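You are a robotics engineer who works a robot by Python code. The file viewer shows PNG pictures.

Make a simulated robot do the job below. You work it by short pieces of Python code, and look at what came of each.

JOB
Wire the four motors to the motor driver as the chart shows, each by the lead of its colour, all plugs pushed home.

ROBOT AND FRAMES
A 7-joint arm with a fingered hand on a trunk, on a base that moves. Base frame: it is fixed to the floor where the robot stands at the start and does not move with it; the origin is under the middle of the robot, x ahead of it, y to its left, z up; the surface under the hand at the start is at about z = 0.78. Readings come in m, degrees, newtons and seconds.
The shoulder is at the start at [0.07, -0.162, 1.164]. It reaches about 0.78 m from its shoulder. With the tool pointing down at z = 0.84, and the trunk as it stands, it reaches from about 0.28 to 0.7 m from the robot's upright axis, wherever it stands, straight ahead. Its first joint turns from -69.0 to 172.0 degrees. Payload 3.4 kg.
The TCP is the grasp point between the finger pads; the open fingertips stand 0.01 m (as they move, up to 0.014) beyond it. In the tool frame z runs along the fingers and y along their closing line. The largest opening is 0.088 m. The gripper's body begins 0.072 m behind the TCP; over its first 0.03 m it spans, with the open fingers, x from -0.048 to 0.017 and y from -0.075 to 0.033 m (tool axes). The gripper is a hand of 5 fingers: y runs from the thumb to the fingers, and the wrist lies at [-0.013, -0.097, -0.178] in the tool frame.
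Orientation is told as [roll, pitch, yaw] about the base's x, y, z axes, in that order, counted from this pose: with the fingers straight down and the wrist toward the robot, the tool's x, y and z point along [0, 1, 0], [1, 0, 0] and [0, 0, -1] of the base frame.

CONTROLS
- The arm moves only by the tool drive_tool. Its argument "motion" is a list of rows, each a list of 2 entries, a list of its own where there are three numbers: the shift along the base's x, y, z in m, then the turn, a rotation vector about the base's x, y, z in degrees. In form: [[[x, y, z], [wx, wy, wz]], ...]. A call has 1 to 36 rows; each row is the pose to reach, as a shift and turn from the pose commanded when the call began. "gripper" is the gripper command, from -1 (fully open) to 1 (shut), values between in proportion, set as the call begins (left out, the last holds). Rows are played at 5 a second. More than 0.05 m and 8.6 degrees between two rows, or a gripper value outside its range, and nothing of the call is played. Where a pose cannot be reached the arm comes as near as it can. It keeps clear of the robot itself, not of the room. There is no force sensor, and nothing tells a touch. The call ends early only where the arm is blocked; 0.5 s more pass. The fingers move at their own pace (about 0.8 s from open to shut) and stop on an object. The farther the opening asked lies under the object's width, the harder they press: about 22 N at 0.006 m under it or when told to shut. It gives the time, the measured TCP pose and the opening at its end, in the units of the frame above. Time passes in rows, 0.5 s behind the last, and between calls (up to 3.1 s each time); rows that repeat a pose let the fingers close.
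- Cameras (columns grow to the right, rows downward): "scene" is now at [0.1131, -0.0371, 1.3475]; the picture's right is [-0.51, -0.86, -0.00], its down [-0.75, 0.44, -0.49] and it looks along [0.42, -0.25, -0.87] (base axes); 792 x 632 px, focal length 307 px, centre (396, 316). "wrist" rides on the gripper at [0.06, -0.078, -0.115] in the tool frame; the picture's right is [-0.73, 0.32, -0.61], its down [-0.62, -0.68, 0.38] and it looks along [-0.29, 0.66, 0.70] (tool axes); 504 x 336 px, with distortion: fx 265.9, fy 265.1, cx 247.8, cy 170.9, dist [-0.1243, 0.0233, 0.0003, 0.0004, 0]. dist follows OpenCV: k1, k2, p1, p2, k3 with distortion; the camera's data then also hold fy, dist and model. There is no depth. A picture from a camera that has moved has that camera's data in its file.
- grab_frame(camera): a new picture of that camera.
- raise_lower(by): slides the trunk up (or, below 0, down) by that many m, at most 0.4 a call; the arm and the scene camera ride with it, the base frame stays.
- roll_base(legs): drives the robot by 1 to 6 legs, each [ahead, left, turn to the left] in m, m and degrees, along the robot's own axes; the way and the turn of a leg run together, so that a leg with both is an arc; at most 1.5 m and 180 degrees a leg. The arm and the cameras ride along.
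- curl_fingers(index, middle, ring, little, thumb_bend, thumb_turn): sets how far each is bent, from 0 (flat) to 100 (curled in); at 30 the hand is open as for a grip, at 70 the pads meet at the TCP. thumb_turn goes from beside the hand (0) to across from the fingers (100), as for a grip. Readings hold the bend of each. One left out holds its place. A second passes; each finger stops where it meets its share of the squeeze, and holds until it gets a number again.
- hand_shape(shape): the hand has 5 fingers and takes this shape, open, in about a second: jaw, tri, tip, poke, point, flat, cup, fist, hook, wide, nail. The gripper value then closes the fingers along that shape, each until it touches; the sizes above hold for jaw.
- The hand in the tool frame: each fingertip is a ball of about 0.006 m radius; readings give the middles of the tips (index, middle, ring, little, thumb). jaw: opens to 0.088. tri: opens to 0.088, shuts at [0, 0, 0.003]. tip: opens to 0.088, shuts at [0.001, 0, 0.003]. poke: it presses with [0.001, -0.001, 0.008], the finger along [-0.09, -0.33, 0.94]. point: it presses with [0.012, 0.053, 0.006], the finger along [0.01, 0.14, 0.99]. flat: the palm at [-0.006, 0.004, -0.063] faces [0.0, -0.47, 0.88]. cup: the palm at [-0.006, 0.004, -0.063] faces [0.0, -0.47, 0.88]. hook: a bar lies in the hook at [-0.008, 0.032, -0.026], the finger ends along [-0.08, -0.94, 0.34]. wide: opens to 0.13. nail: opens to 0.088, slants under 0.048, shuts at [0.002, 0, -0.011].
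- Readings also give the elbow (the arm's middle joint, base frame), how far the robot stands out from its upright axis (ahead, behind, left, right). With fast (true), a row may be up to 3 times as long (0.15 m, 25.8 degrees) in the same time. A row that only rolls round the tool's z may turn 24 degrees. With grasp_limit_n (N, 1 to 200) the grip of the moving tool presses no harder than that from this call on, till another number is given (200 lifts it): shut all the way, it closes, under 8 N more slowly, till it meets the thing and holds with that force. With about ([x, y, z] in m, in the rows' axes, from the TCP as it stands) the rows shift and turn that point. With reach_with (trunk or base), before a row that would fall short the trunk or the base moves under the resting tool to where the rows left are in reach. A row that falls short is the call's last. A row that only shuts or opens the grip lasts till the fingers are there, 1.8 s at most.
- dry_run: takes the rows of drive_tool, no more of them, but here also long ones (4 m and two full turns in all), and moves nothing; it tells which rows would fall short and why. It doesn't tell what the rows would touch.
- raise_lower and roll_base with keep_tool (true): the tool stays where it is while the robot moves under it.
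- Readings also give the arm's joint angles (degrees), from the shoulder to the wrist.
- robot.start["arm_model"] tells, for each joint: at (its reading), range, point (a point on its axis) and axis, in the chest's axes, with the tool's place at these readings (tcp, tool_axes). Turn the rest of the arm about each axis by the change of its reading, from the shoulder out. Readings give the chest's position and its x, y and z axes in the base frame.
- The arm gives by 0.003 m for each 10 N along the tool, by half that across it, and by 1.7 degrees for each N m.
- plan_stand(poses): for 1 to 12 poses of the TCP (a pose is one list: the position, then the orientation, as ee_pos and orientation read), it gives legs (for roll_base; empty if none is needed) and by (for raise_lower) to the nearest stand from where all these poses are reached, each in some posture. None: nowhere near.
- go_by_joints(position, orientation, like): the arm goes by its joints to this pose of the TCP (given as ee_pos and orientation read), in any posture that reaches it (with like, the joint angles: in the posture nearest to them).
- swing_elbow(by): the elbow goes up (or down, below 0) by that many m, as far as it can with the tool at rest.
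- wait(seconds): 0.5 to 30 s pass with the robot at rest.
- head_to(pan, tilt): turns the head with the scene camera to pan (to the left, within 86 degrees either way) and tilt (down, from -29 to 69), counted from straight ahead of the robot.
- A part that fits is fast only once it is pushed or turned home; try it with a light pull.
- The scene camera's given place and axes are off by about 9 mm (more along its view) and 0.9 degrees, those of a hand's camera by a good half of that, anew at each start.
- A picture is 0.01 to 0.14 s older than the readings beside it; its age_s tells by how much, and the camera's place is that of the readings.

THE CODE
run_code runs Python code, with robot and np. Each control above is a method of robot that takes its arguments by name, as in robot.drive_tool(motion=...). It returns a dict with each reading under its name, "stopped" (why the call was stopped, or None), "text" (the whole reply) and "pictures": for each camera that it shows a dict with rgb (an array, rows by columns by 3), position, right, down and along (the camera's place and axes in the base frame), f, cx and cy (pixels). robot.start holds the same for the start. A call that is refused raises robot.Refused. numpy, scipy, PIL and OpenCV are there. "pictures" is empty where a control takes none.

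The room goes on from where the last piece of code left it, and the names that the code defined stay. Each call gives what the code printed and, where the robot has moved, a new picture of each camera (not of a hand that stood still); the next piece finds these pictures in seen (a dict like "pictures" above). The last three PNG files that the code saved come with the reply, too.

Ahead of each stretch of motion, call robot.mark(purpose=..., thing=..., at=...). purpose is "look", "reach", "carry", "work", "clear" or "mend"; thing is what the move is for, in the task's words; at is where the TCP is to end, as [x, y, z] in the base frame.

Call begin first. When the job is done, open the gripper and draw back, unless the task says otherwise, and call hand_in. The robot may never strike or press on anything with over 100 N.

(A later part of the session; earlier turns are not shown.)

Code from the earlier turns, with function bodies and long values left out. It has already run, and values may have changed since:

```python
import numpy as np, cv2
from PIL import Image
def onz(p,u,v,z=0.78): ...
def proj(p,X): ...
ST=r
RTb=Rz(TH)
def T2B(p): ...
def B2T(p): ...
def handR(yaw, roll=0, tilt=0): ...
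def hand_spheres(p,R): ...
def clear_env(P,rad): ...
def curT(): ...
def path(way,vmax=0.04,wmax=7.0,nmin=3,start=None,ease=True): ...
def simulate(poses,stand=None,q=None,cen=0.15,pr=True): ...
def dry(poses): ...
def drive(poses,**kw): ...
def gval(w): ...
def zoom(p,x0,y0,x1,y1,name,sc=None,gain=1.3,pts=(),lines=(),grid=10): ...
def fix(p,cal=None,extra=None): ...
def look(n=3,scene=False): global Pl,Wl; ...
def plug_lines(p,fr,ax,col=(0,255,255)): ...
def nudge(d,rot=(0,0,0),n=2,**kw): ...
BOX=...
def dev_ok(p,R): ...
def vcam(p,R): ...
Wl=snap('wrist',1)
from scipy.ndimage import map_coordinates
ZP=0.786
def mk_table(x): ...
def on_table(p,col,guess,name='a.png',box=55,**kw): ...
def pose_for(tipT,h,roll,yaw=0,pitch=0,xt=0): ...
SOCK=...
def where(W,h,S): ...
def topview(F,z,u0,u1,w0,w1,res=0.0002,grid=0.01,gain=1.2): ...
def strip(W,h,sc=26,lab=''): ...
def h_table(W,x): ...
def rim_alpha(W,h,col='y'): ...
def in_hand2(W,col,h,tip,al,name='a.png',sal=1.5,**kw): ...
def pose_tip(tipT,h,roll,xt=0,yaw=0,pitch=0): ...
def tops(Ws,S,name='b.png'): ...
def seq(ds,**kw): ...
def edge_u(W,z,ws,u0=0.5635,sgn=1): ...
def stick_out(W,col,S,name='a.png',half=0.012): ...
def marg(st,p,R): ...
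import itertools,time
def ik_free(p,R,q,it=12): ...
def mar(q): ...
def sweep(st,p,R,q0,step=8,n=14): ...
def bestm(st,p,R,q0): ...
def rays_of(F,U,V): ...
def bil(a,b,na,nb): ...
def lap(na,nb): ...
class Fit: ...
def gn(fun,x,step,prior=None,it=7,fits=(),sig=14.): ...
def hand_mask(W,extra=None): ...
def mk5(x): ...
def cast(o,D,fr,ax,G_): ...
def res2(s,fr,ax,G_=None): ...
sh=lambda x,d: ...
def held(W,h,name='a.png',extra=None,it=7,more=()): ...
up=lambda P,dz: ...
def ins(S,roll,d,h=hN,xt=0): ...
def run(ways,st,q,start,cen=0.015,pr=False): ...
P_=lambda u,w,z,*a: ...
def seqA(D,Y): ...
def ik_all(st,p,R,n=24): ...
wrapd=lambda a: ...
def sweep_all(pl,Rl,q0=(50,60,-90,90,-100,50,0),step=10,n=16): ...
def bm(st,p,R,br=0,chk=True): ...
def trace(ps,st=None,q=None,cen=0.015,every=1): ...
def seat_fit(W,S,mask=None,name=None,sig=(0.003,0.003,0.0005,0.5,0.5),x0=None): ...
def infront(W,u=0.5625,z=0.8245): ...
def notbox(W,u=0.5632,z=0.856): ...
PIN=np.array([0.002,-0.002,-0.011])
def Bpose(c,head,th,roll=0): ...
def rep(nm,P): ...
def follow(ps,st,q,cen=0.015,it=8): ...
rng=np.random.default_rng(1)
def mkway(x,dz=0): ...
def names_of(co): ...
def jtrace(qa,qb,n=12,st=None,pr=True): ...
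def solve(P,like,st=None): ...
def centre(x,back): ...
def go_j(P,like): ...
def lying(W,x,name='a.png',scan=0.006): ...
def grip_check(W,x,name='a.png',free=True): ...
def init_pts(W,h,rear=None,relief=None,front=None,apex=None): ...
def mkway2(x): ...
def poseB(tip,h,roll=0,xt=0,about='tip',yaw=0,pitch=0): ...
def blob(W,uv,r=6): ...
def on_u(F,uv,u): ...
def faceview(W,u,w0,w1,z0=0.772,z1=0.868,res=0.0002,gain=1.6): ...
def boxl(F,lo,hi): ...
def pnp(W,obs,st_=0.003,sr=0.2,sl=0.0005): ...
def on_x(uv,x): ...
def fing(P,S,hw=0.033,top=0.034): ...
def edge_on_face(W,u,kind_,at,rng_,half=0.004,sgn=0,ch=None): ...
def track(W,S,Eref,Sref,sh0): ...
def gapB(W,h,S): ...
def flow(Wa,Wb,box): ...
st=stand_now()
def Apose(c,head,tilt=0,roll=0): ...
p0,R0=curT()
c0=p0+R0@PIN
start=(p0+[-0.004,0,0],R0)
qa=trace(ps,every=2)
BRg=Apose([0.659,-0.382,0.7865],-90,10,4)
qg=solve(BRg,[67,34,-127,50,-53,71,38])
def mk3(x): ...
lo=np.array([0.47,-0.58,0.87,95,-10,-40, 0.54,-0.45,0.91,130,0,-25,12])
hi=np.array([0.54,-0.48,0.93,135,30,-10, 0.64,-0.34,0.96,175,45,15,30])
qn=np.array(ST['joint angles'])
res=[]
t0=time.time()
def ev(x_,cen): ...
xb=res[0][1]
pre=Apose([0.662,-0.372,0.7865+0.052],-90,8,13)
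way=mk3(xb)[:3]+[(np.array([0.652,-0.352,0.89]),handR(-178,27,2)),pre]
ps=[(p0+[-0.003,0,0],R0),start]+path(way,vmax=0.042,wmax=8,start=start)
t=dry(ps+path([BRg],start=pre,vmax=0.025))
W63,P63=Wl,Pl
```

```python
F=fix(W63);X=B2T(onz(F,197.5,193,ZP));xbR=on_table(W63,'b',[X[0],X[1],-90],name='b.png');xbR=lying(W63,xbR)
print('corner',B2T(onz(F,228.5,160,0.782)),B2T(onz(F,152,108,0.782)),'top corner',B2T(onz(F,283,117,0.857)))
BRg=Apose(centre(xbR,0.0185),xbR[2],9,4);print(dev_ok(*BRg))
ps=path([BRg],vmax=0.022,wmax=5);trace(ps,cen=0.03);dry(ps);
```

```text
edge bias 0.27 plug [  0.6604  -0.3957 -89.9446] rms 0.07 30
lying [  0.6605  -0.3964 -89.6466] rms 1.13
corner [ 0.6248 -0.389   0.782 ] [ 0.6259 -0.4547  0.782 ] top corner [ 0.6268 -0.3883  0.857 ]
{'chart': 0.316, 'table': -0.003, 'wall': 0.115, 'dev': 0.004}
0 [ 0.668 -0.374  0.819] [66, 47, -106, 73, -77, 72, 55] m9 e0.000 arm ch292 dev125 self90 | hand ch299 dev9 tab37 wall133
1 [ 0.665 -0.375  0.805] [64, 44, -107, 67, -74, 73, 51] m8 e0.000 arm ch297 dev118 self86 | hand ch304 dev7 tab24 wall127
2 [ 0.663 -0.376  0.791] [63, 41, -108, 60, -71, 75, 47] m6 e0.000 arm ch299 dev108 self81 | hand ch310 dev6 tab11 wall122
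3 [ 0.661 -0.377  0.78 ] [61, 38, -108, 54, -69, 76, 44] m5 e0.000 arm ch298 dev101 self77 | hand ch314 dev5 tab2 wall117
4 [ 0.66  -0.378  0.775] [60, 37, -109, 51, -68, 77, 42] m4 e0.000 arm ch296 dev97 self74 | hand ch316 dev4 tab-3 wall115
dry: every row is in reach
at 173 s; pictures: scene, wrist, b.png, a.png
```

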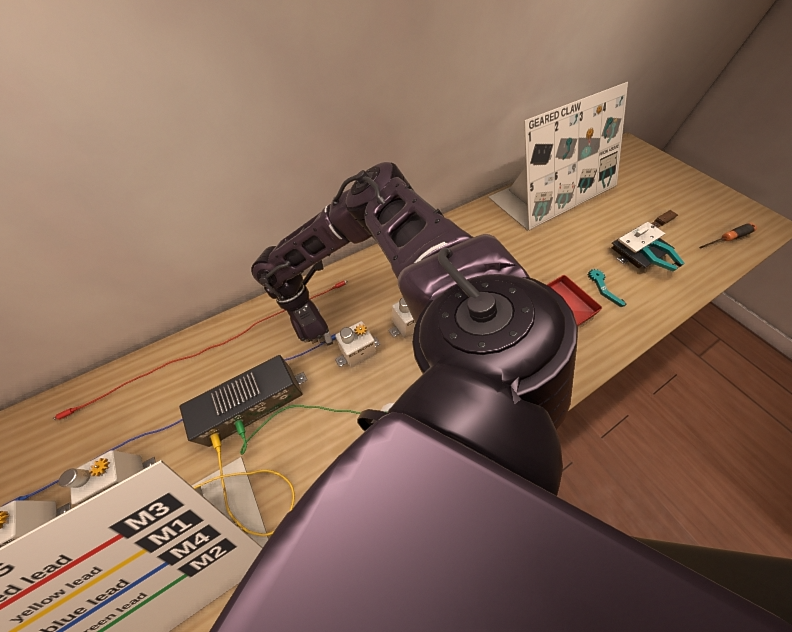

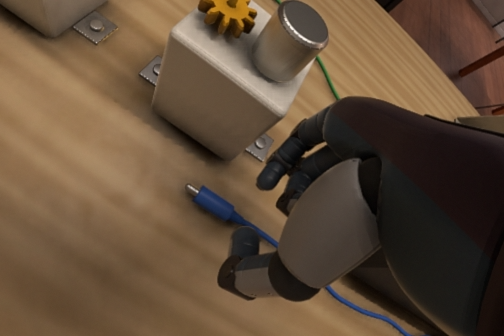

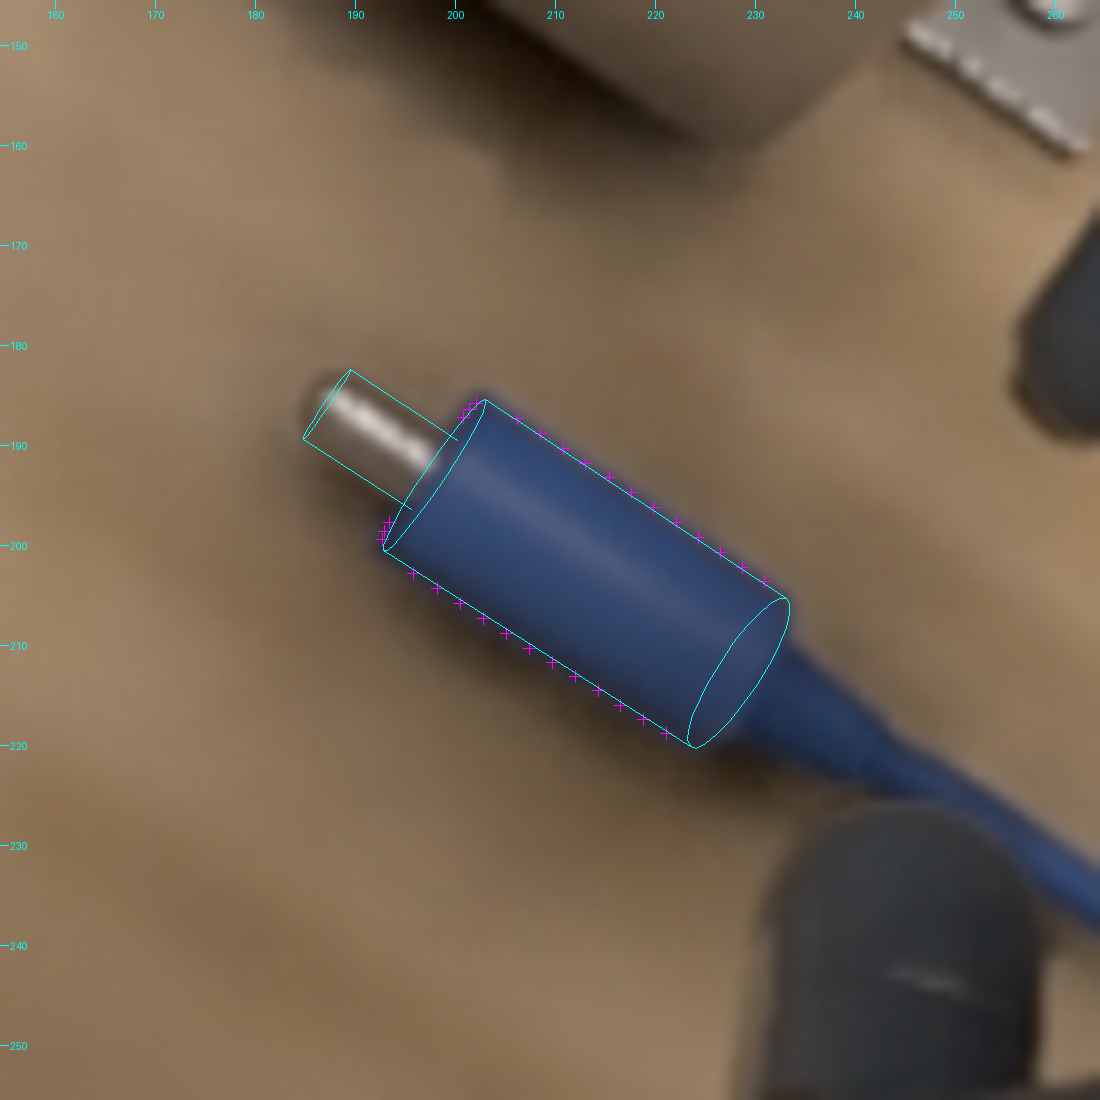

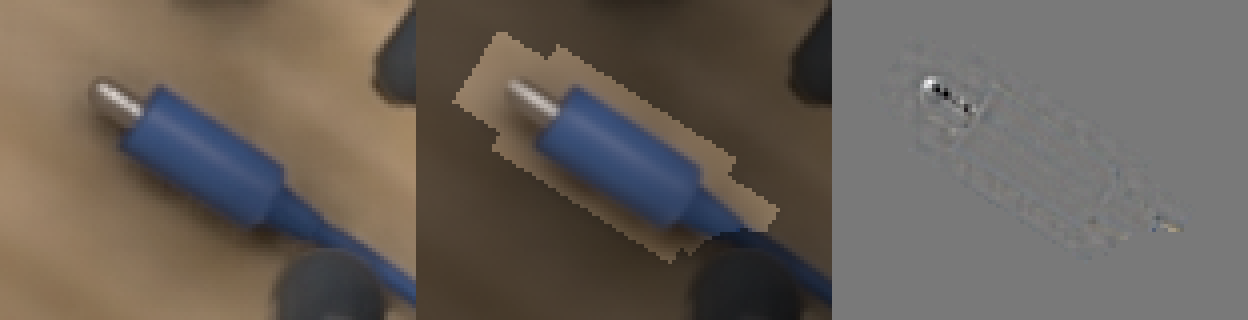

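```python
drive(ps,gripper=gval(0.0225))
look(3);W64=Wl
x=grip_check(W64,xbR);zoom(W64,170,90,330,260,'b.png',gain=1.8);print(ST['fingertips'][0],ST['fingertips'][4])
```

```text
t 174.7 stop None T [ 0.6609 -0.3757  0.7762] ori [9.3, 3.9, -172.3] w 0.0229 q [63.2, 35.9, -113.4, 52.0, -64.2, 75.8, 41.8] elbT [ 0.598 -0.458  1.139] base [0.2121, -0.3075, 38.1] chest 1.2673
tcpT [ 0.6588 -0.378   0.7775] hand [-180.31    3.9     9.12]
lying [  0.6591  -0.397  -88.0524] rms 1.45
axis - mid of tips (T mm) [-0.1 -0.  -2.4] front dist 19.3 skew -1.6
free [  0.6587  -0.3971   0.7863 -89.0465  -0.0124]
axis - mid of tips (T mm) [-0.2 -0.  -2.1] front dist 19.3 skew -0.6
[0.0015, 0.017, -0.0113] [0.0014, -0.0181, -0.0103]
at 175 s; pictures: scene, wrist, a.png, b.png
```

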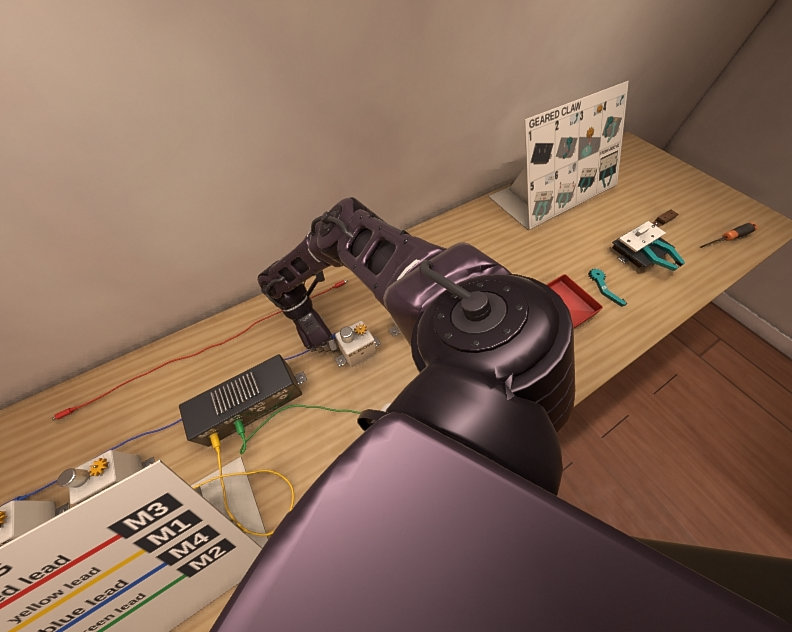

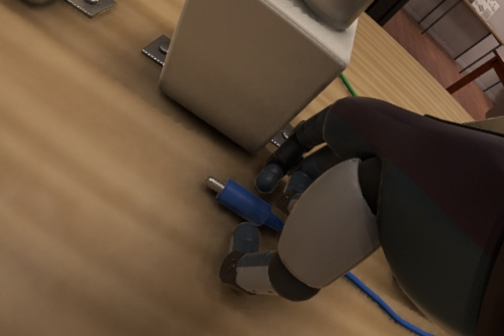

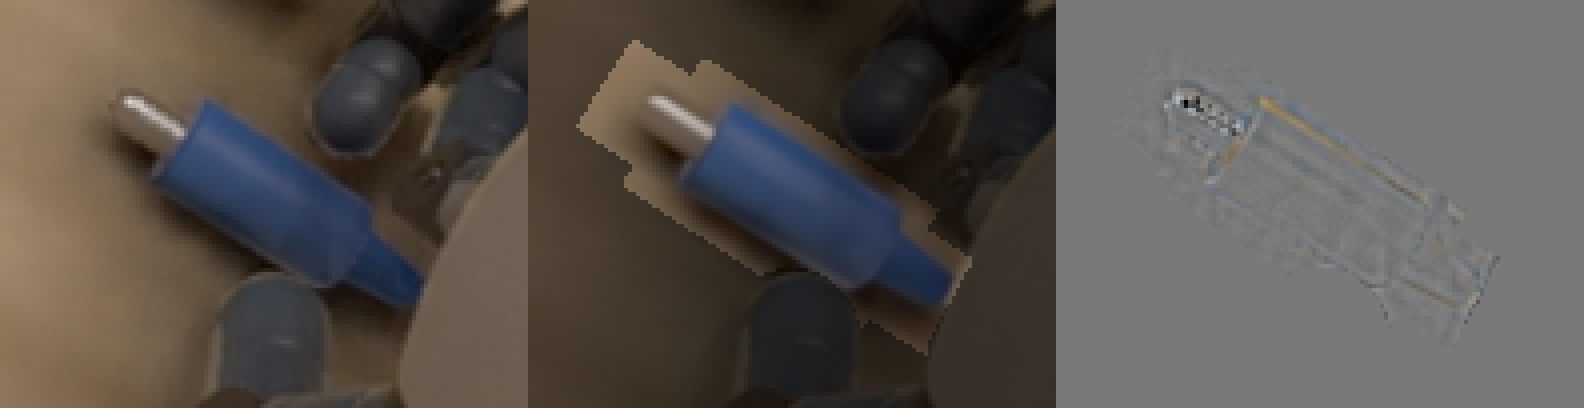

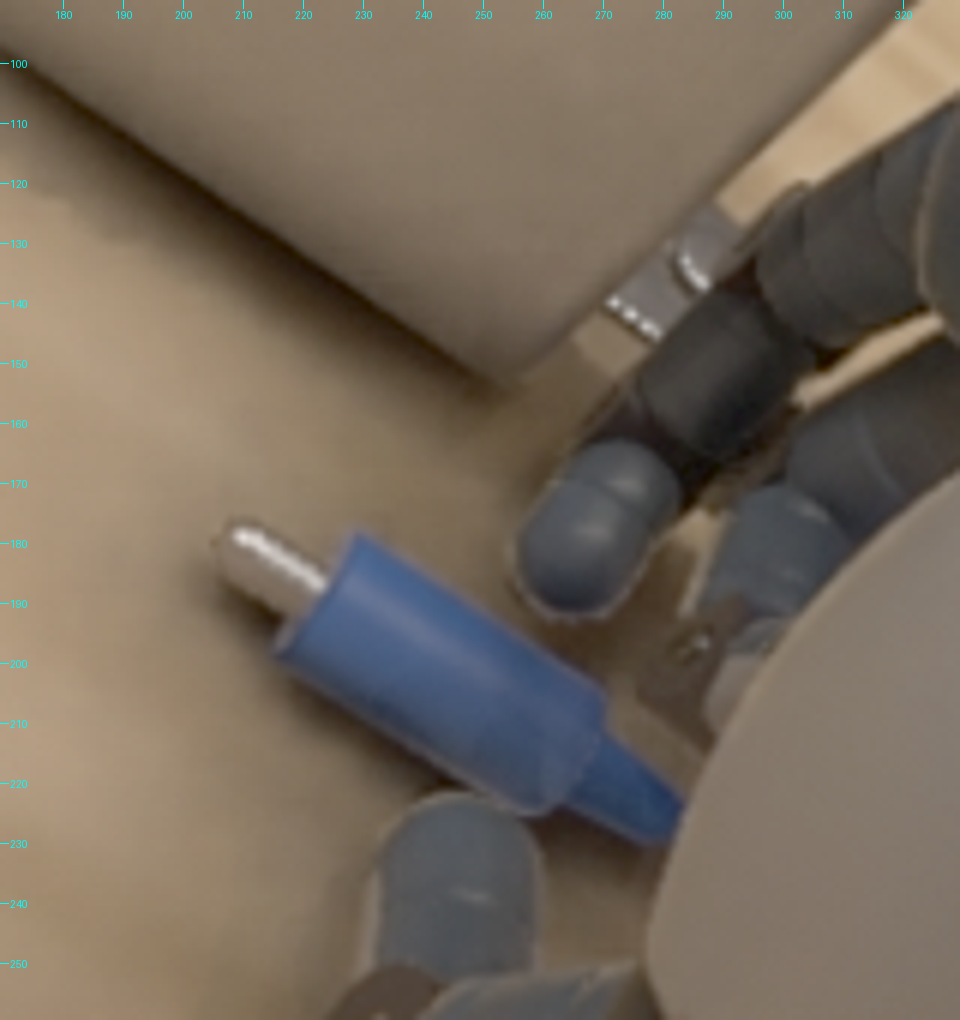

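```python
r=nudge([0,0,-0.0011],n=1,gripper=1.0,grasp_limit_n=5);print(r['fingertips'][0],r['fingertips'][4])
SEb=np.array(SOCK['ELBOW'])
robot.mark(purpose='carry',thing='blue lead, right plug to ELBOW',at=T2B(SEb+[-0.02,0.007,-0.008]).tolist())
p0,R0=curT();c0=p0+R0@np.array([0.002,-0.001,-0.0112])
drive([Apose(c0+[0.0015*i,0,0.008*i],-90.3,9,4+2*i) for i in (1,2,3)])
look(3);W65=Wl
hb=held(W65,[0.002,-0.002,-0.0105,0.019,0,-7],it=8)
```

```text
t 175.4 stop None T [ 0.6602 -0.3768  0.7759] ori [9.3, 3.9, -172.3] w 0.0129 q [63.0, 35.8, -113.4, 51.7, -64.3, 75.7, 41.6] elbT [ 0.596 -0.457  1.133] base [0.2121, -0.3075, 38.1] chest 1.2673
[0.0021, 0.0096, -0.0099] [0.0024, -0.0123, -0.0111]
t 176.6 stop None T [ 0.6665 -0.377   0.7979] ori [9.0, 10.2, -172.6] w 0.0084 q [68.4, 41.8, -115.4, 65.9, -70.0, 69.8, 51.4] elbT [ 0.603 -0.483  1.166] base [0.2121, -0.3075, 38.1] chest 1.2673
tcpT [ 0.666  -0.3775  0.7981] hand [-181.67   10.24    8.82]
held [  2.2  -1.8 -10.3  18.7] [-5.2 -5.7] sd [0.2 0.3 0.4 0.3] [0.4 0.5] mid [  2.3  -2.4 -11.2] rms 1.30 tip [29.2 -4.3 -7.7] alpha 14.2
at 177 s; pictures: scene, wrist, a.png
```

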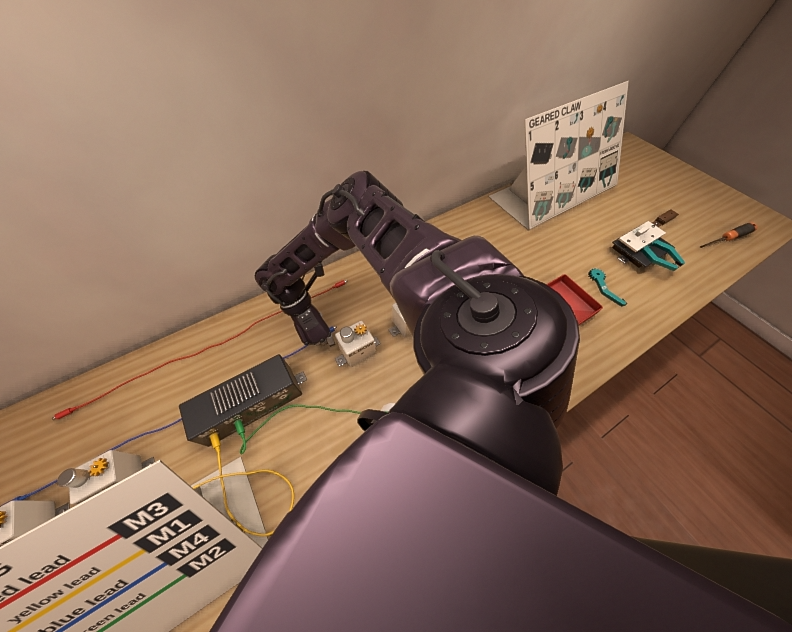

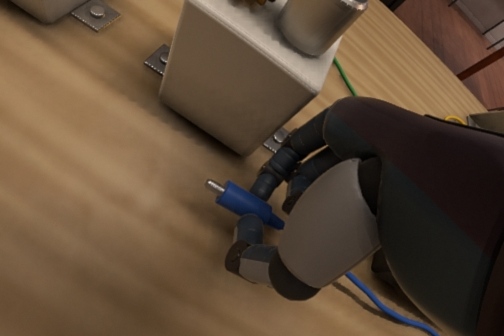

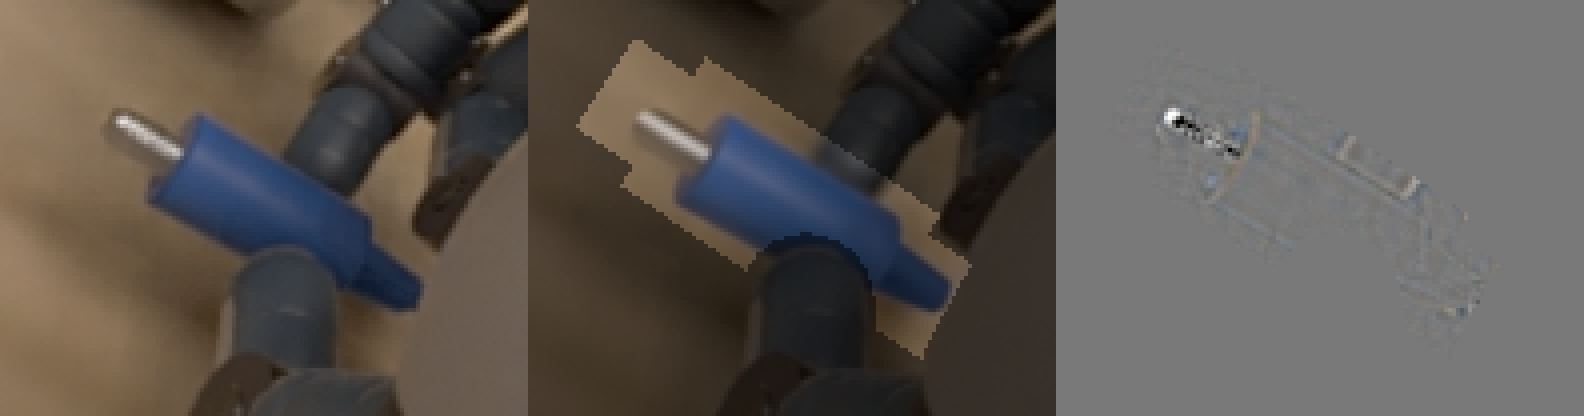

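```python
FAR=Apose([0.805,-0.725,0.915],-82,18,52)
way=[Apose([0.715,-0.395,0.855],-88,10,26),Apose([0.785,-0.54,0.895],-82,15,42),FAR]
ps=path(way,vmax=0.045,wmax=8);q=trace(ps,cen=0.03);t=dry(ps)
preE=pose_for(SEb+[-0.042,0,0.004],hb,38,xt=10)
way2=[Apose([0.75,-0.56,0.96],-65,12,48),Apose([0.63,-0.39,0.965],-35,8,45),Apose([0.50,-0.385,0.89],-8,8,42),preE]
ps2=path(way2,vmax=0.045,wmax=8,start=FAR);trace(ps2,q=q,cen=0.03,every=2);
V=vcam(T2B(preE[0]),RTb@preE[1]);print(B2T(V['position']),proj(V,T2B(SEb)))
```

```text
0 [ 0.679 -0.379  0.811] [70, 44, -115, 70, -74, 68, 54] m13 e0.000 arm ch295 dev123 self87 | hand ch305 dev13 tab28 wall128
1 [ 0.705 -0.387  0.833] [74, 48, -116, 76, -81, 66, 60] m15 e0.000 arm ch297 dev140 self93 | hand ch307 dev32 tab48 wall129
2 [ 0.727 -0.401  0.849] [76, 51, -116, 80, -88, 65, 63] m16 e0.000 arm ch305 dev151 self98 | hand ch315 dev53 tab61 wall129
3 [ 0.749 -0.429  0.862] [77, 55, -115, 81, -92, 65, 61] m16 e0.000 arm ch329 dev163 self103 | hand ch338 dev75 tab72 wall121
4 [ 0.769 -0.47   0.873] [78, 61, -114, 81, -97, 64, 58] m17 e0.000 arm ch361 dev173 self109 | hand ch371 dev93 tab81 wall106
5 [ 0.785 -0.514  0.881] [77, 66, -112, 81, -101, 61, 54] m20 e0.000 arm ch365 dev179 self115 | hand ch404 dev107 tab88 wall93
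6 [ 0.795 -0.554  0.888] [75, 71, -111, 81, -105, 59, 51] m22 e0.000 arm ch365 dev185 self120 | hand ch434 dev111 tab93 wall85
7 [ 0.802 -0.594  0.895] [73, 76, -108, 79, -105, 56, 47] m25 e0.000 arm ch365 dev184 self123 | hand ch467 dev116 tab98 wall80
8 [ 0.808 -0.635  0.9  ] [71, 79, -106, 76, -104, 52, 42] m29 e0.000 arm ch365 dev185 self125 | hand ch500 dev122 tab103 wall75
9 [ 0.812 -0.678  0.904] [68, 82, -104, 72, -102, 48, 36] m33 e0.000 arm ch365 dev185 self127 | hand ch535 dev128 tab106 wall72
10 [ 0.813 -0.71   0.907] [64, 83, -103, 68, -99, 44, 31] m37 e0.000 arm ch365 dev187 self128 | hand ch562 dev137 tab108 wall72
11 [ 0.813 -0.725  0.907] [62, 84, -101, 66, -97, 42, 28] m39 e0.000 arm ch365 dev189 self128 | hand ch574 dev143 tab108 wall72
dry: every row is in reach
0 [ 0.809 -0.706  0.914] [62, 85, -99, 71, -100, 45, 30] m36 e0.000 arm ch365 dev190 self128 | hand ch559 dev136 tab115 wall76
2 [ 0.788 -0.631  0.939] [64, 89, -94, 90, -108, 53, 34] m28 e0.000 arm ch365 dev201 self130 | hand ch501 dev116 tab141 wall97
4 [ 0.759 -0.56   0.951] [63, 90, -90, 104, -112, 59, 37] m22 e0.000 arm ch365 dev208 self130 | hand ch444 dev102 tab154 wall126
6 [ 0.721 -0.48   0.954] [62, 86, -88, 116, -116, 64, 39] m17 e0.000 arm ch364 dev206 self129 | hand ch374 dev84 tab157 wall164
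8 [ 0.672 -0.406  0.956] [63, 80, -88, 126, -120, 70, 42] m11 e0.000 arm ch298 dev207 self126 | hand ch303 dev64 tab159 wall201
10 [ 0.614 -0.382  0.953] [61, 80, -90, 137, -125, 72, 40] m7 e0.000 arm ch272 dev207 self126 | hand ch271 dev47 tab157 wall245
12 [ 0.529 -0.379  0.914] [50, 77, -97, 144, -144, 72, 42] m0 e0.012 arm ch256 dev185 self108 | hand ch261 dev52 tab119 wall318
14 [ 0.497 -0.387  0.859] [39, 72, -100, 140, -157, 71, 39] m4 e0.000 arm ch256 dev160 self80 | hand ch266 dev60 tab65 wall346
16 [ 0.495 -0.418  0.819] [30, 71, -98, 133, -164, 67, 39] m0 e0.001 arm ch277 dev136 self91 | hand ch287 dev61 tab26 wall352
[ 0.5264 -0.4358  0.9588] [125.4607 149.3348]
at 177 s; pictures: scene, wrist
```

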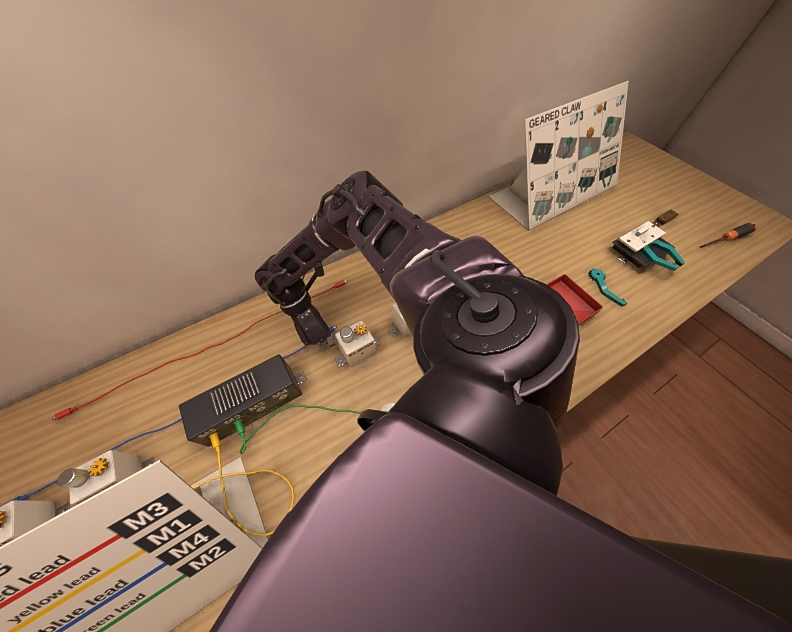

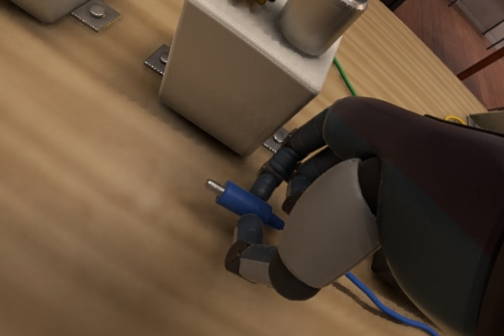

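```python
drive(ps,grasp_limit_n=9)
look(3,True);W66,P66=Wl,Pl
hb=held(W66,hb,it=7)
Image.fromarray(topview(fix(P66),0.784,0.56,0.89,-0.55,0.3,res=0.0007,grid=0.05)).save('b.png')
```

```text
t 180.3 stop None T [ 0.8126 -0.7241  0.9067] ori [18.2, 51.9, -164.7] w 0.0068 q [78.2, 82.9, -120.0, 66.5, -94.9, 40.4, 29.2] elbT [ 0.518 -0.665  1.244] base [0.2121, -0.3075, 38.1] chest 1.2691
tcpT [ 0.8124 -0.7264  0.9069] hand [-186.46   53.42   11.04]
held [ 2.1 -2.1 -9.7 18.7] [-5.7 -5.8] sd [0.2 0.2 0.2 0.2] [0.3 0.4] mid [  2.2  -2.8 -11.1] rms 1.75 tip [29.  -4.8 -6.9] alpha 14.3
at 180 s; pictures: scene, wrist, a.png, b.png
```

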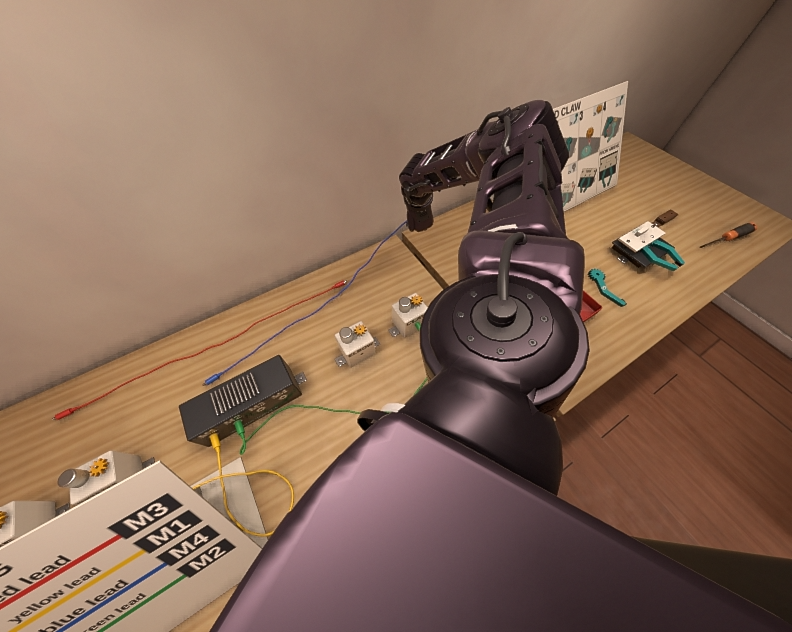

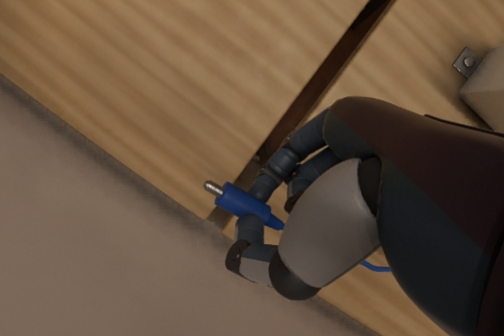

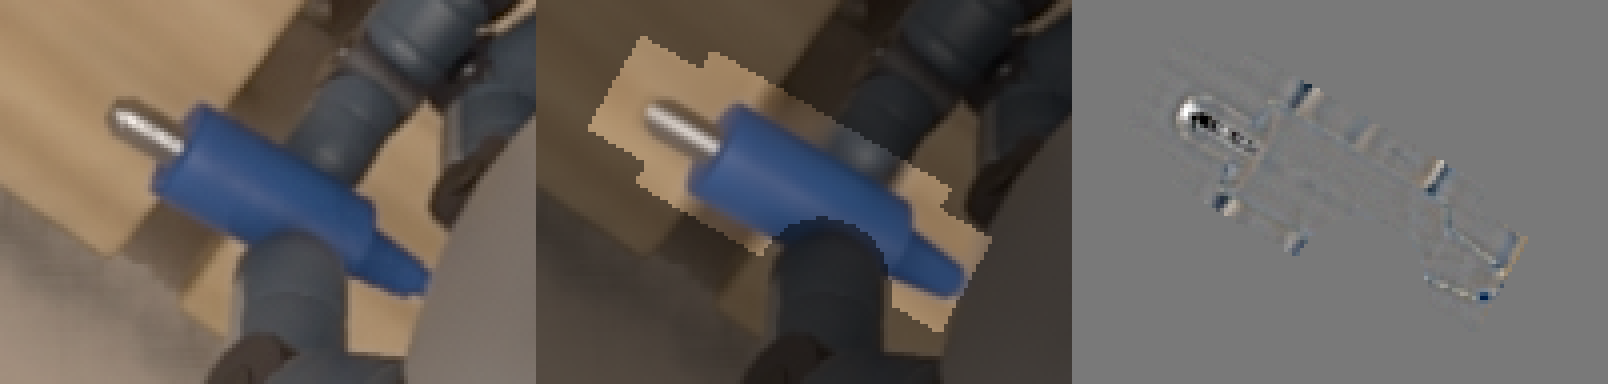

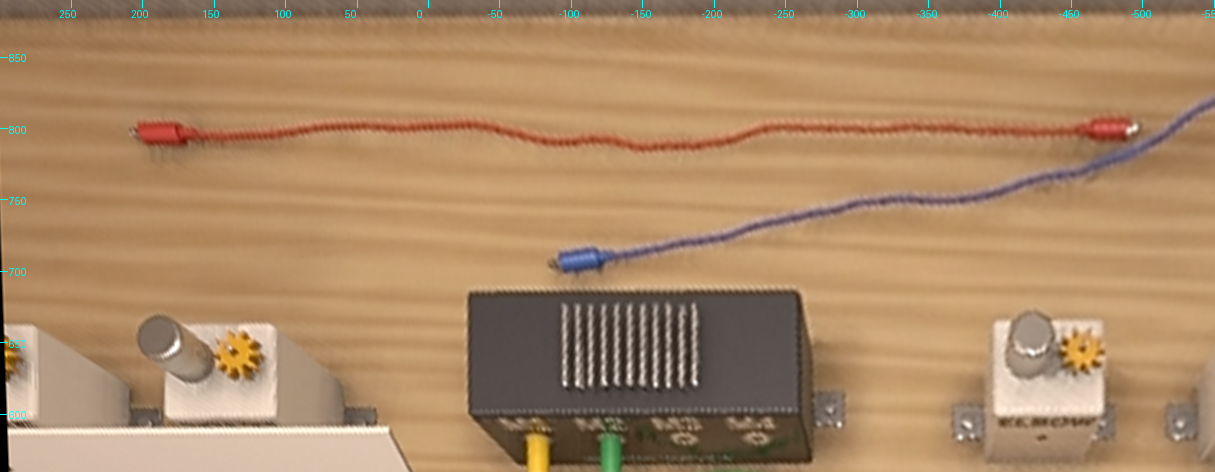

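```python
BOX['drv']=([0.564,-0.268,0.78],[0.642,-0.06,0.857]);BOX['fins']=([0.574,-0.21,0.85],[0.634,-0.112,0.868])
xbL=on_table(P66,'b',[0.705,-0.092,98],name='b.png',box=16)
for tl,rl in ((0,0),(6,0),(6,4)):
    P=Apose(centre(xbL,0.0185),xbL[2],tl,rl);print(tl,rl,dev_ok(*P),bm(st,*P,1))
def mk4(x):
    pre=pose_for(SEb+[-0.04,0.0,0.004],hb,x[0],xt=x[1])
    return [Apose([0.75,-0.55,0.95],x[2],x[3],x[4]),Apose([0.64,x[5],x[6]],x[7],x[8],x[9]),Apose([0.52,x[10],x[11]],x[12],x[13],x[14]),pre,pose_for(SEb+[0.01,0,0],hb,x[0])]
lo=np.array([25,0,-85,0,35,-0.40,0.92,-80,-10,25,-0.41,0.85,-50,-10,25]);hi=np.array([65,8,-50,20,70,-0.33,0.97,-20,15,70,-0.34,0.91,0,10,70])
qn=np.array(ST['joint angles']);start=curT();res=[];t0=time.time()
def ev(x_,cen):
    ps=path(mk4(x_),vmax=0.05,wmax=10,start=start,ease=False);q,m,e,qs=follow(ps,st,qn,cen)
    hd=min(clear_env(*hand_spheres(*P))['dev'] for P in ps[:-3])
    return m-(50-len(qs))*(e>0.003)-0.15*len(ps)-800*max(0,0.022-hd),q
while time.time()-t0<45:
    if len(res)<80:x_=rng.uniform(lo,hi)
    else:
        res.sort(key=lambda r:-r[0]);b=res[rng.integers(5)];x_=np.clip(b[1]+rng.normal(size=len(lo))*(hi-lo)*0.13,lo,hi)
    s_,q=ev(x_,0.03);res.append((s_,x_,q))
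res.sort(key=lambda r:-r[0]);print(len(res))
for r in res[:3]:print(round(r[0],1),r[1].round(2).tolist(),r[2].round(0))
xb=res[0][1];ps=path(mk4(xb),vmax=0.045,wmax=8);trace(ps,cen=0.03,every=2);
```

```text
edge bias 0.17 plug [ 0.7053 -0.0953 98.9252] rms 0.13 30
0 0 {'chart': 0.13, 'table': -0.002, 'wall': 0.151, 'dev': 0.003} (np.float64(19.192299392812913), array([  65.2317,   12.5888, -118.9578,   58.4772, -144.8077,   50.7661,  -71.0107]))
6 0 {'chart': 0.137, 'table': -0.001, 'wall': 0.15, 'dev': 0.003} (np.float64(17.74210520804519), array([  68.5502,   13.4075, -127.219 ,   61.5764, -146.2579,   43.8933,  -59.0124]))
6 4 {'chart': 0.145, 'table': -0.003, 'wall': 0.148, 'dev': 0.011} (np.float64(21.909828673263817), array([  68.4891,   13.8298, -125.0902,   59.6112, -139.207 ,   41.514 ,  -66.6652]))
532
9.8 [36.73, 2.52, -85.0, 3.32, 44.91, -0.39, 0.96, -56.42, -7.4, 41.53, -0.38, 0.87, -50.0, -10.0, 25.0] [  42.   74.  -99.  122. -138.   56.   14.]
9.7 [32.55, 3.0, -78.51, 1.72, 40.11, -0.39, 0.96, -38.22, -8.81, 41.12, -0.39, 0.88, -45.42, -10.0, 31.11] [  44.   72. -100.  122. -137.   62.   15.]
9.7 [32.12, 2.93, -81.02, 3.33, 57.31, -0.38, 0.97, -40.16, -5.84, 46.34, -0.4, 0.88, -50.0, -10.0, 25.0] [  44.   72.  -99.  122. -137.   62.   16.]
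0 [ 0.809 -0.707  0.912] [76, 84, -116, 71, -98, 43, 31] m31 e0.000 arm ch367 dev190 self128 | hand ch561 dev135 tab113 wall76
2 [ 0.79  -0.634  0.929] [76, 87, -107, 86, -103, 53, 39] m28 e0.000 arm ch367 dev201 self129 | hand ch507 dev119 tab131 wall94
4 [ 0.764 -0.565  0.94 ] [75, 86, -102, 97, -104, 59, 45] m22 e0.000 arm ch367 dev210 self129 | hand ch455 dev109 tab143 wall117
6 [ 0.732 -0.491  0.945] [73, 84, -98, 107, -105, 62, 46] m19 e0.000 arm ch367 dev211 self128 | hand ch394 dev93 tab149 wall148
8 [ 0.691 -0.415  0.948] [72, 79, -96, 117, -107, 65, 46] m16 e0.000 arm ch326 dev207 self125 | hand ch322 dev65 tab152 wall178
10 [ 0.643 -0.379  0.949] [70, 78, -96, 125, -107, 65, 42] m16 e0.000 arm ch294 dev207 self125 | hand ch284 dev46 tab153 wall205
12 [ 0.572 -0.376  0.909] [64, 74, -100, 129, -111, 66, 47] m15 e0.000 arm ch255 dev171 self122 | hand ch256 dev22 tab117 wall254
14 [ 0.52  -0.375  0.859] [58, 67, -103, 126, -112, 66, 49] m15 e0.000 arm ch226 dev126 self115 | hand ch235 dev37 tab71 wall286
16 [ 0.507 -0.387  0.841] [52, 67, -105, 129, -127, 65, 44] m15 e0.000 arm ch234 dev120 self116 | hand ch244 dev39 tab50 wall305
18 [ 0.498 -0.409  0.828] [45, 71, -106, 131, -142, 63, 37] m13 e0.000 arm ch260 dev121 self112 | hand ch270 dev49 tab36 wall322
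20 [ 0.498 -0.419  0.819] [38, 73, -103, 131, -153, 61, 29] m11 e0.000 arm ch279 dev120 self111 | hand ch289 dev55 tab26 wall331
22 [ 0.545 -0.419  0.816] [42, 74, -98, 123, -139, 56, 15] m21 e0.000 arm ch286 dev89 self121 | hand ch296 dev7 tab23 wall279
at 180 s; pictures: b.png
```

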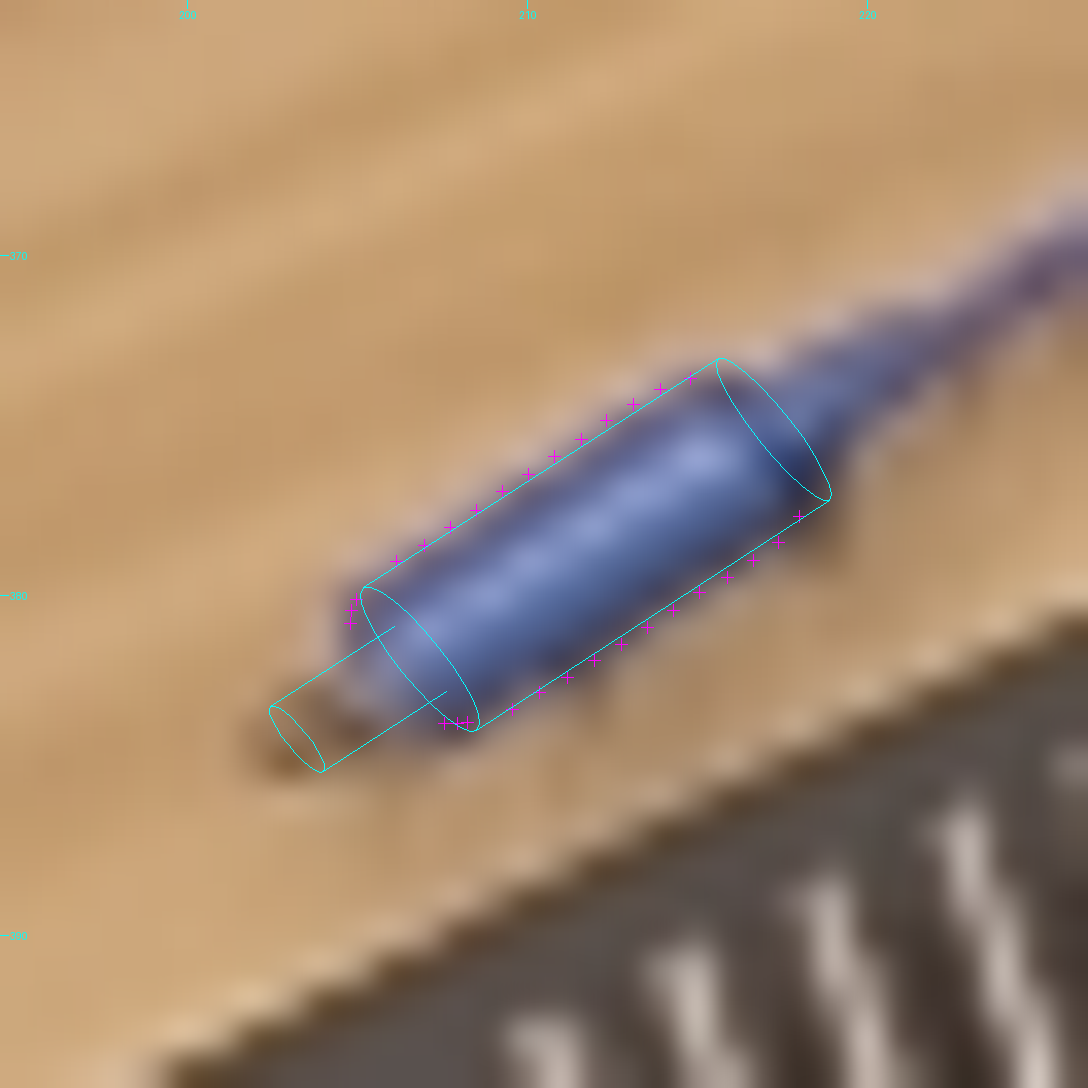

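```python
xb=[38,5,-83,4,46,-0.385,0.962,-52,-7,42,-0.375,0.872,-48,-8,28]
ps=path(mk4(xb)[:4],vmax=0.045,wmax=8);q,e,m,w=simulate(ps,cen=0.03);t=dry(ps);assert 'every row' in t and w['h_dev']>0.018
drive(ps)
look(3,True);W67,P67=Wl,Pl
hb=held(W67,hb,it=7);where(W67,hb,SEb)
Image.fromarray(np.hstack([faceview(W67,0.564,-0.47,-0.375,res=0.00015),cv2.resize(topview(fix(W67),0.858,0.53,0.63,-0.475,-0.375,res=0.00015),(640,640))])).save('b.png')
```

```text
sim n 21 err 0.0000 marg 6 {'a_chart': 0.219, 'a_table': 0.188, 'a_wall': 0.119, 'a_dev': 0.122, 'a_self': 0.1, 'h_chart': 0.229, 'h_table': 0.027, 'h_wall': 0.077, 'h_dev': 0.023} q [  36.   73. -102.  132. -158.   62.   34.]
dry: every row is in reach
t 184.9 stop None T [ 0.4969 -0.4166  0.8233] ori [6.5, 38.0, -89.7] w 0.0068 q [54.8, 70.8, -123.0, 132.7, -158.1, 60.1, 39.9] elbT [ 0.542 -0.634  1.181] base [0.2121, -0.3075, 38.1] chest 1.2666
tcpT [ 0.4973 -0.4173  0.8227] hand [-101.21   38.32    4.94]
held [ 2.1 -2.6 -9.8 19. ] [-4.9 -3.2] sd [0.2 0.2 0.2 0.2] [0.2 0.3] mid [  2.2  -2.8 -11.1] rms 1.69 tip [29.5 -5.  -8.3] alpha 16.1
tip-S mm [-38.8  -0.6   9.9] yaw -5.3 pitch 5.5
at 187 s; pictures: scene, wrist, a.png, b.png
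```

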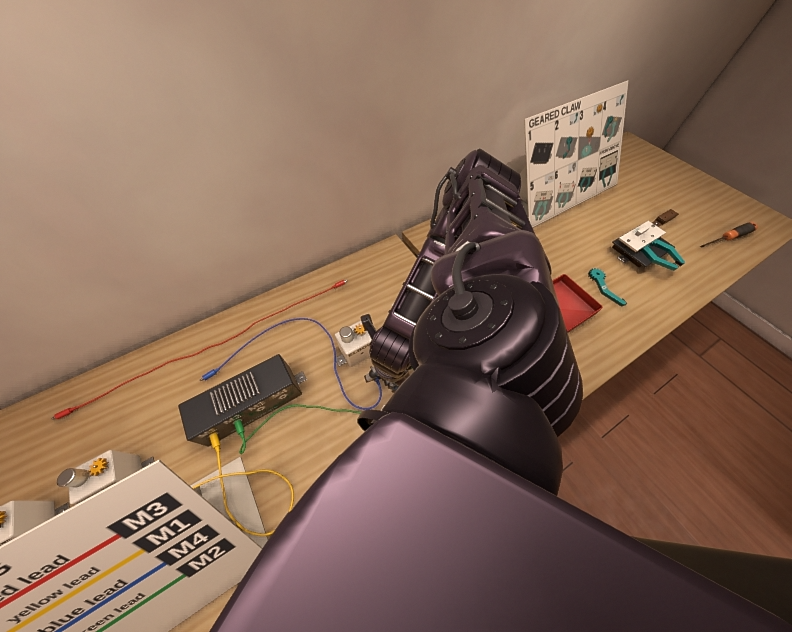

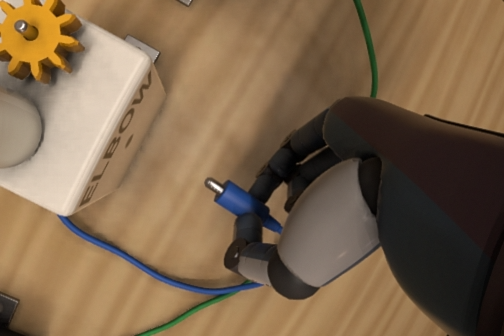

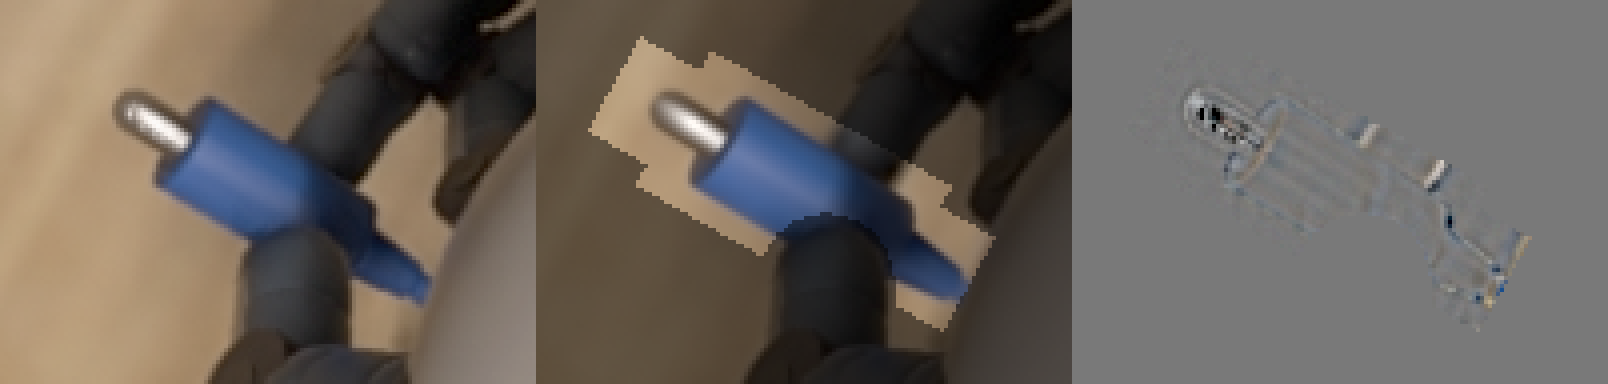

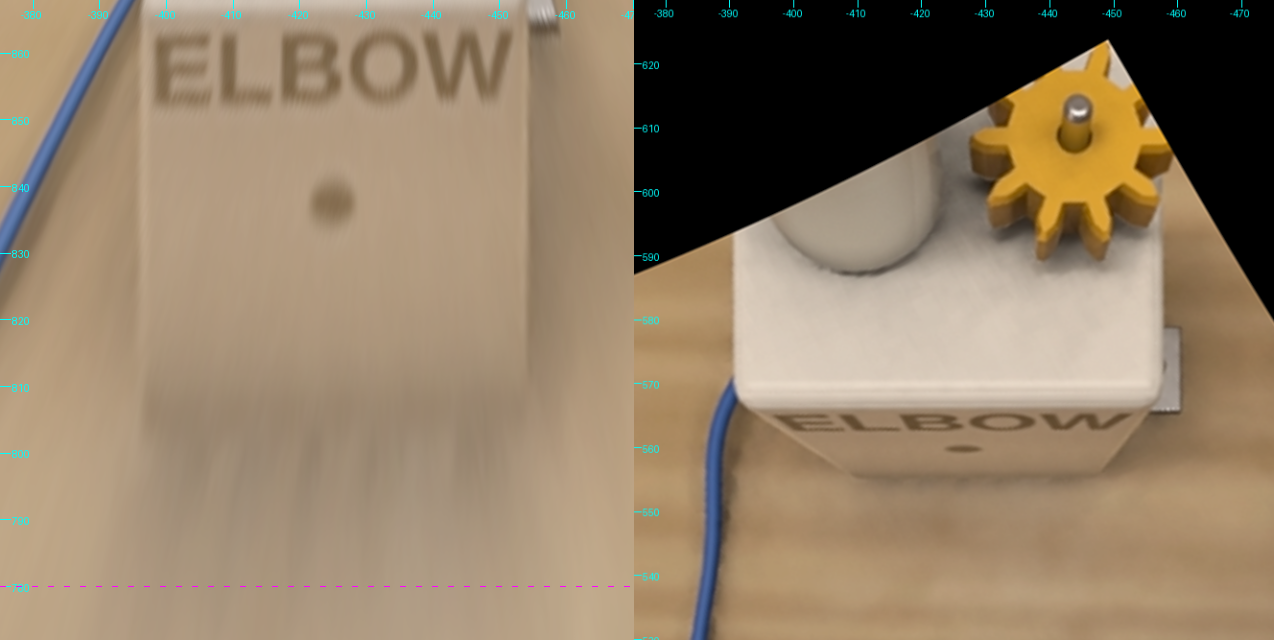

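```python
F=fix(W67);uvE=proj(F,T2B([0.564,-0.4249,0.8377]));SE_=B2T(onz(F,*uvE,0.8245));print(SE_,B2T(F['position']))
def top_edges(W,w0,u0,z=0.858):
    F=fix(W);im=W['rgb'].astype(float);C=(im[...,0]-im[...,2])/(im.sum(2)+10);o=[]
    for kind_,at,rg in (('w',w0+0.0333,(u0+0.006,u0+0.02)),('w',w0-0.0337,(u0+0.014,u0+0.022))):
        t=np.arange(-0.004,0.004,0.0001)+at;T,S_=np.meshgrid(t,np.linspace(*rg,20));uv=proj(F,np.stack([S_,T,0*T+z],-1)@RTb.T)
        d=np.abs(np.gradient(map_coordinates(C,[uv[...,1],uv[...,0]],order=3).mean(0)));i=d.argmax();w=np.clip(d-0.5*d[i],0,None)*(np.abs(t-t[i])<0.0015);o.append((w*t).sum()/w.sum())
    print('top edges',np.round(o,4),'mid %.4f width %.1f'%(np.mean(o),(o[0]-o[1])*1000));return np.array(o)
e67=top_edges(W67,SE_[1],SE_[0])
robot.mark(purpose='work',thing='blue lead, plug into ELBOW',at=T2B(pose_for(SE_+[0.009,0,0],hb,38)[0]).tolist())
ps=path([pose_tip(SE_+[-0.009,0,0],hb,38,xt=1)],vmax=0.015,wmax=4);trace(ps[-1:]);drive(ps)
look(3);W68=Wl
hb=held(W68,hb,it=7,extra=infront(W68,SE_[0]-0.002,0.858));e68=top_edges(W68,SE_[1],SE_[0]);where(W68,hb,SE_)
Image.fromarray(np.hstack([topview(fix(W),0.858,0.53,0.61,-0.47,-0.38,res=0.00015) for W in (W67,W68)])).save('b.png')
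```

```text
[ 0.5667 -0.4239  0.8245] [ 0.5393 -0.4345  0.9592]
top edges [-0.3904 -0.4577] mid -0.4241 width 67.3
0 [ 0.529 -0.419  0.815] [60, 73, -122, 124, -142, 50, 22] m20 e0.000 arm ch289 dev93 self121 | hand ch299 dev24 tab21 wall293
t 188.3 stop None T [ 0.5281 -0.4193  0.8148] ori [0.4, 37.8, -89.0] w 0.0063 q [61.1, 72.0, -123.3, 124.7, -143.0, 50.7, 22.8] elbT [ 0.546 -0.633  1.196] base [0.2121, -0.3075, 38.1] chest 1.2666
tcpT [ 0.5276 -0.4197  0.8143] hand [-96.6   37.99   0.36]
held [ 2.7 -2.4 -9.4 18.8] [-3.3 -3.2] sd [0.2 0.2 0.2 0.2] [0.2 0.3] mid [  2.7  -2.8 -11.4] rms 1.81 tip [29.9 -4.  -7.9] alpha 14.9
top edges [-0.3903 -0.4591] mid -0.4247 width 68.7
tip-S mm [-9.7 -1.  -1.3] yaw -2.0 pitch -0.2
at 189 s; pictures: scene, wrist, a.png, b.png
```

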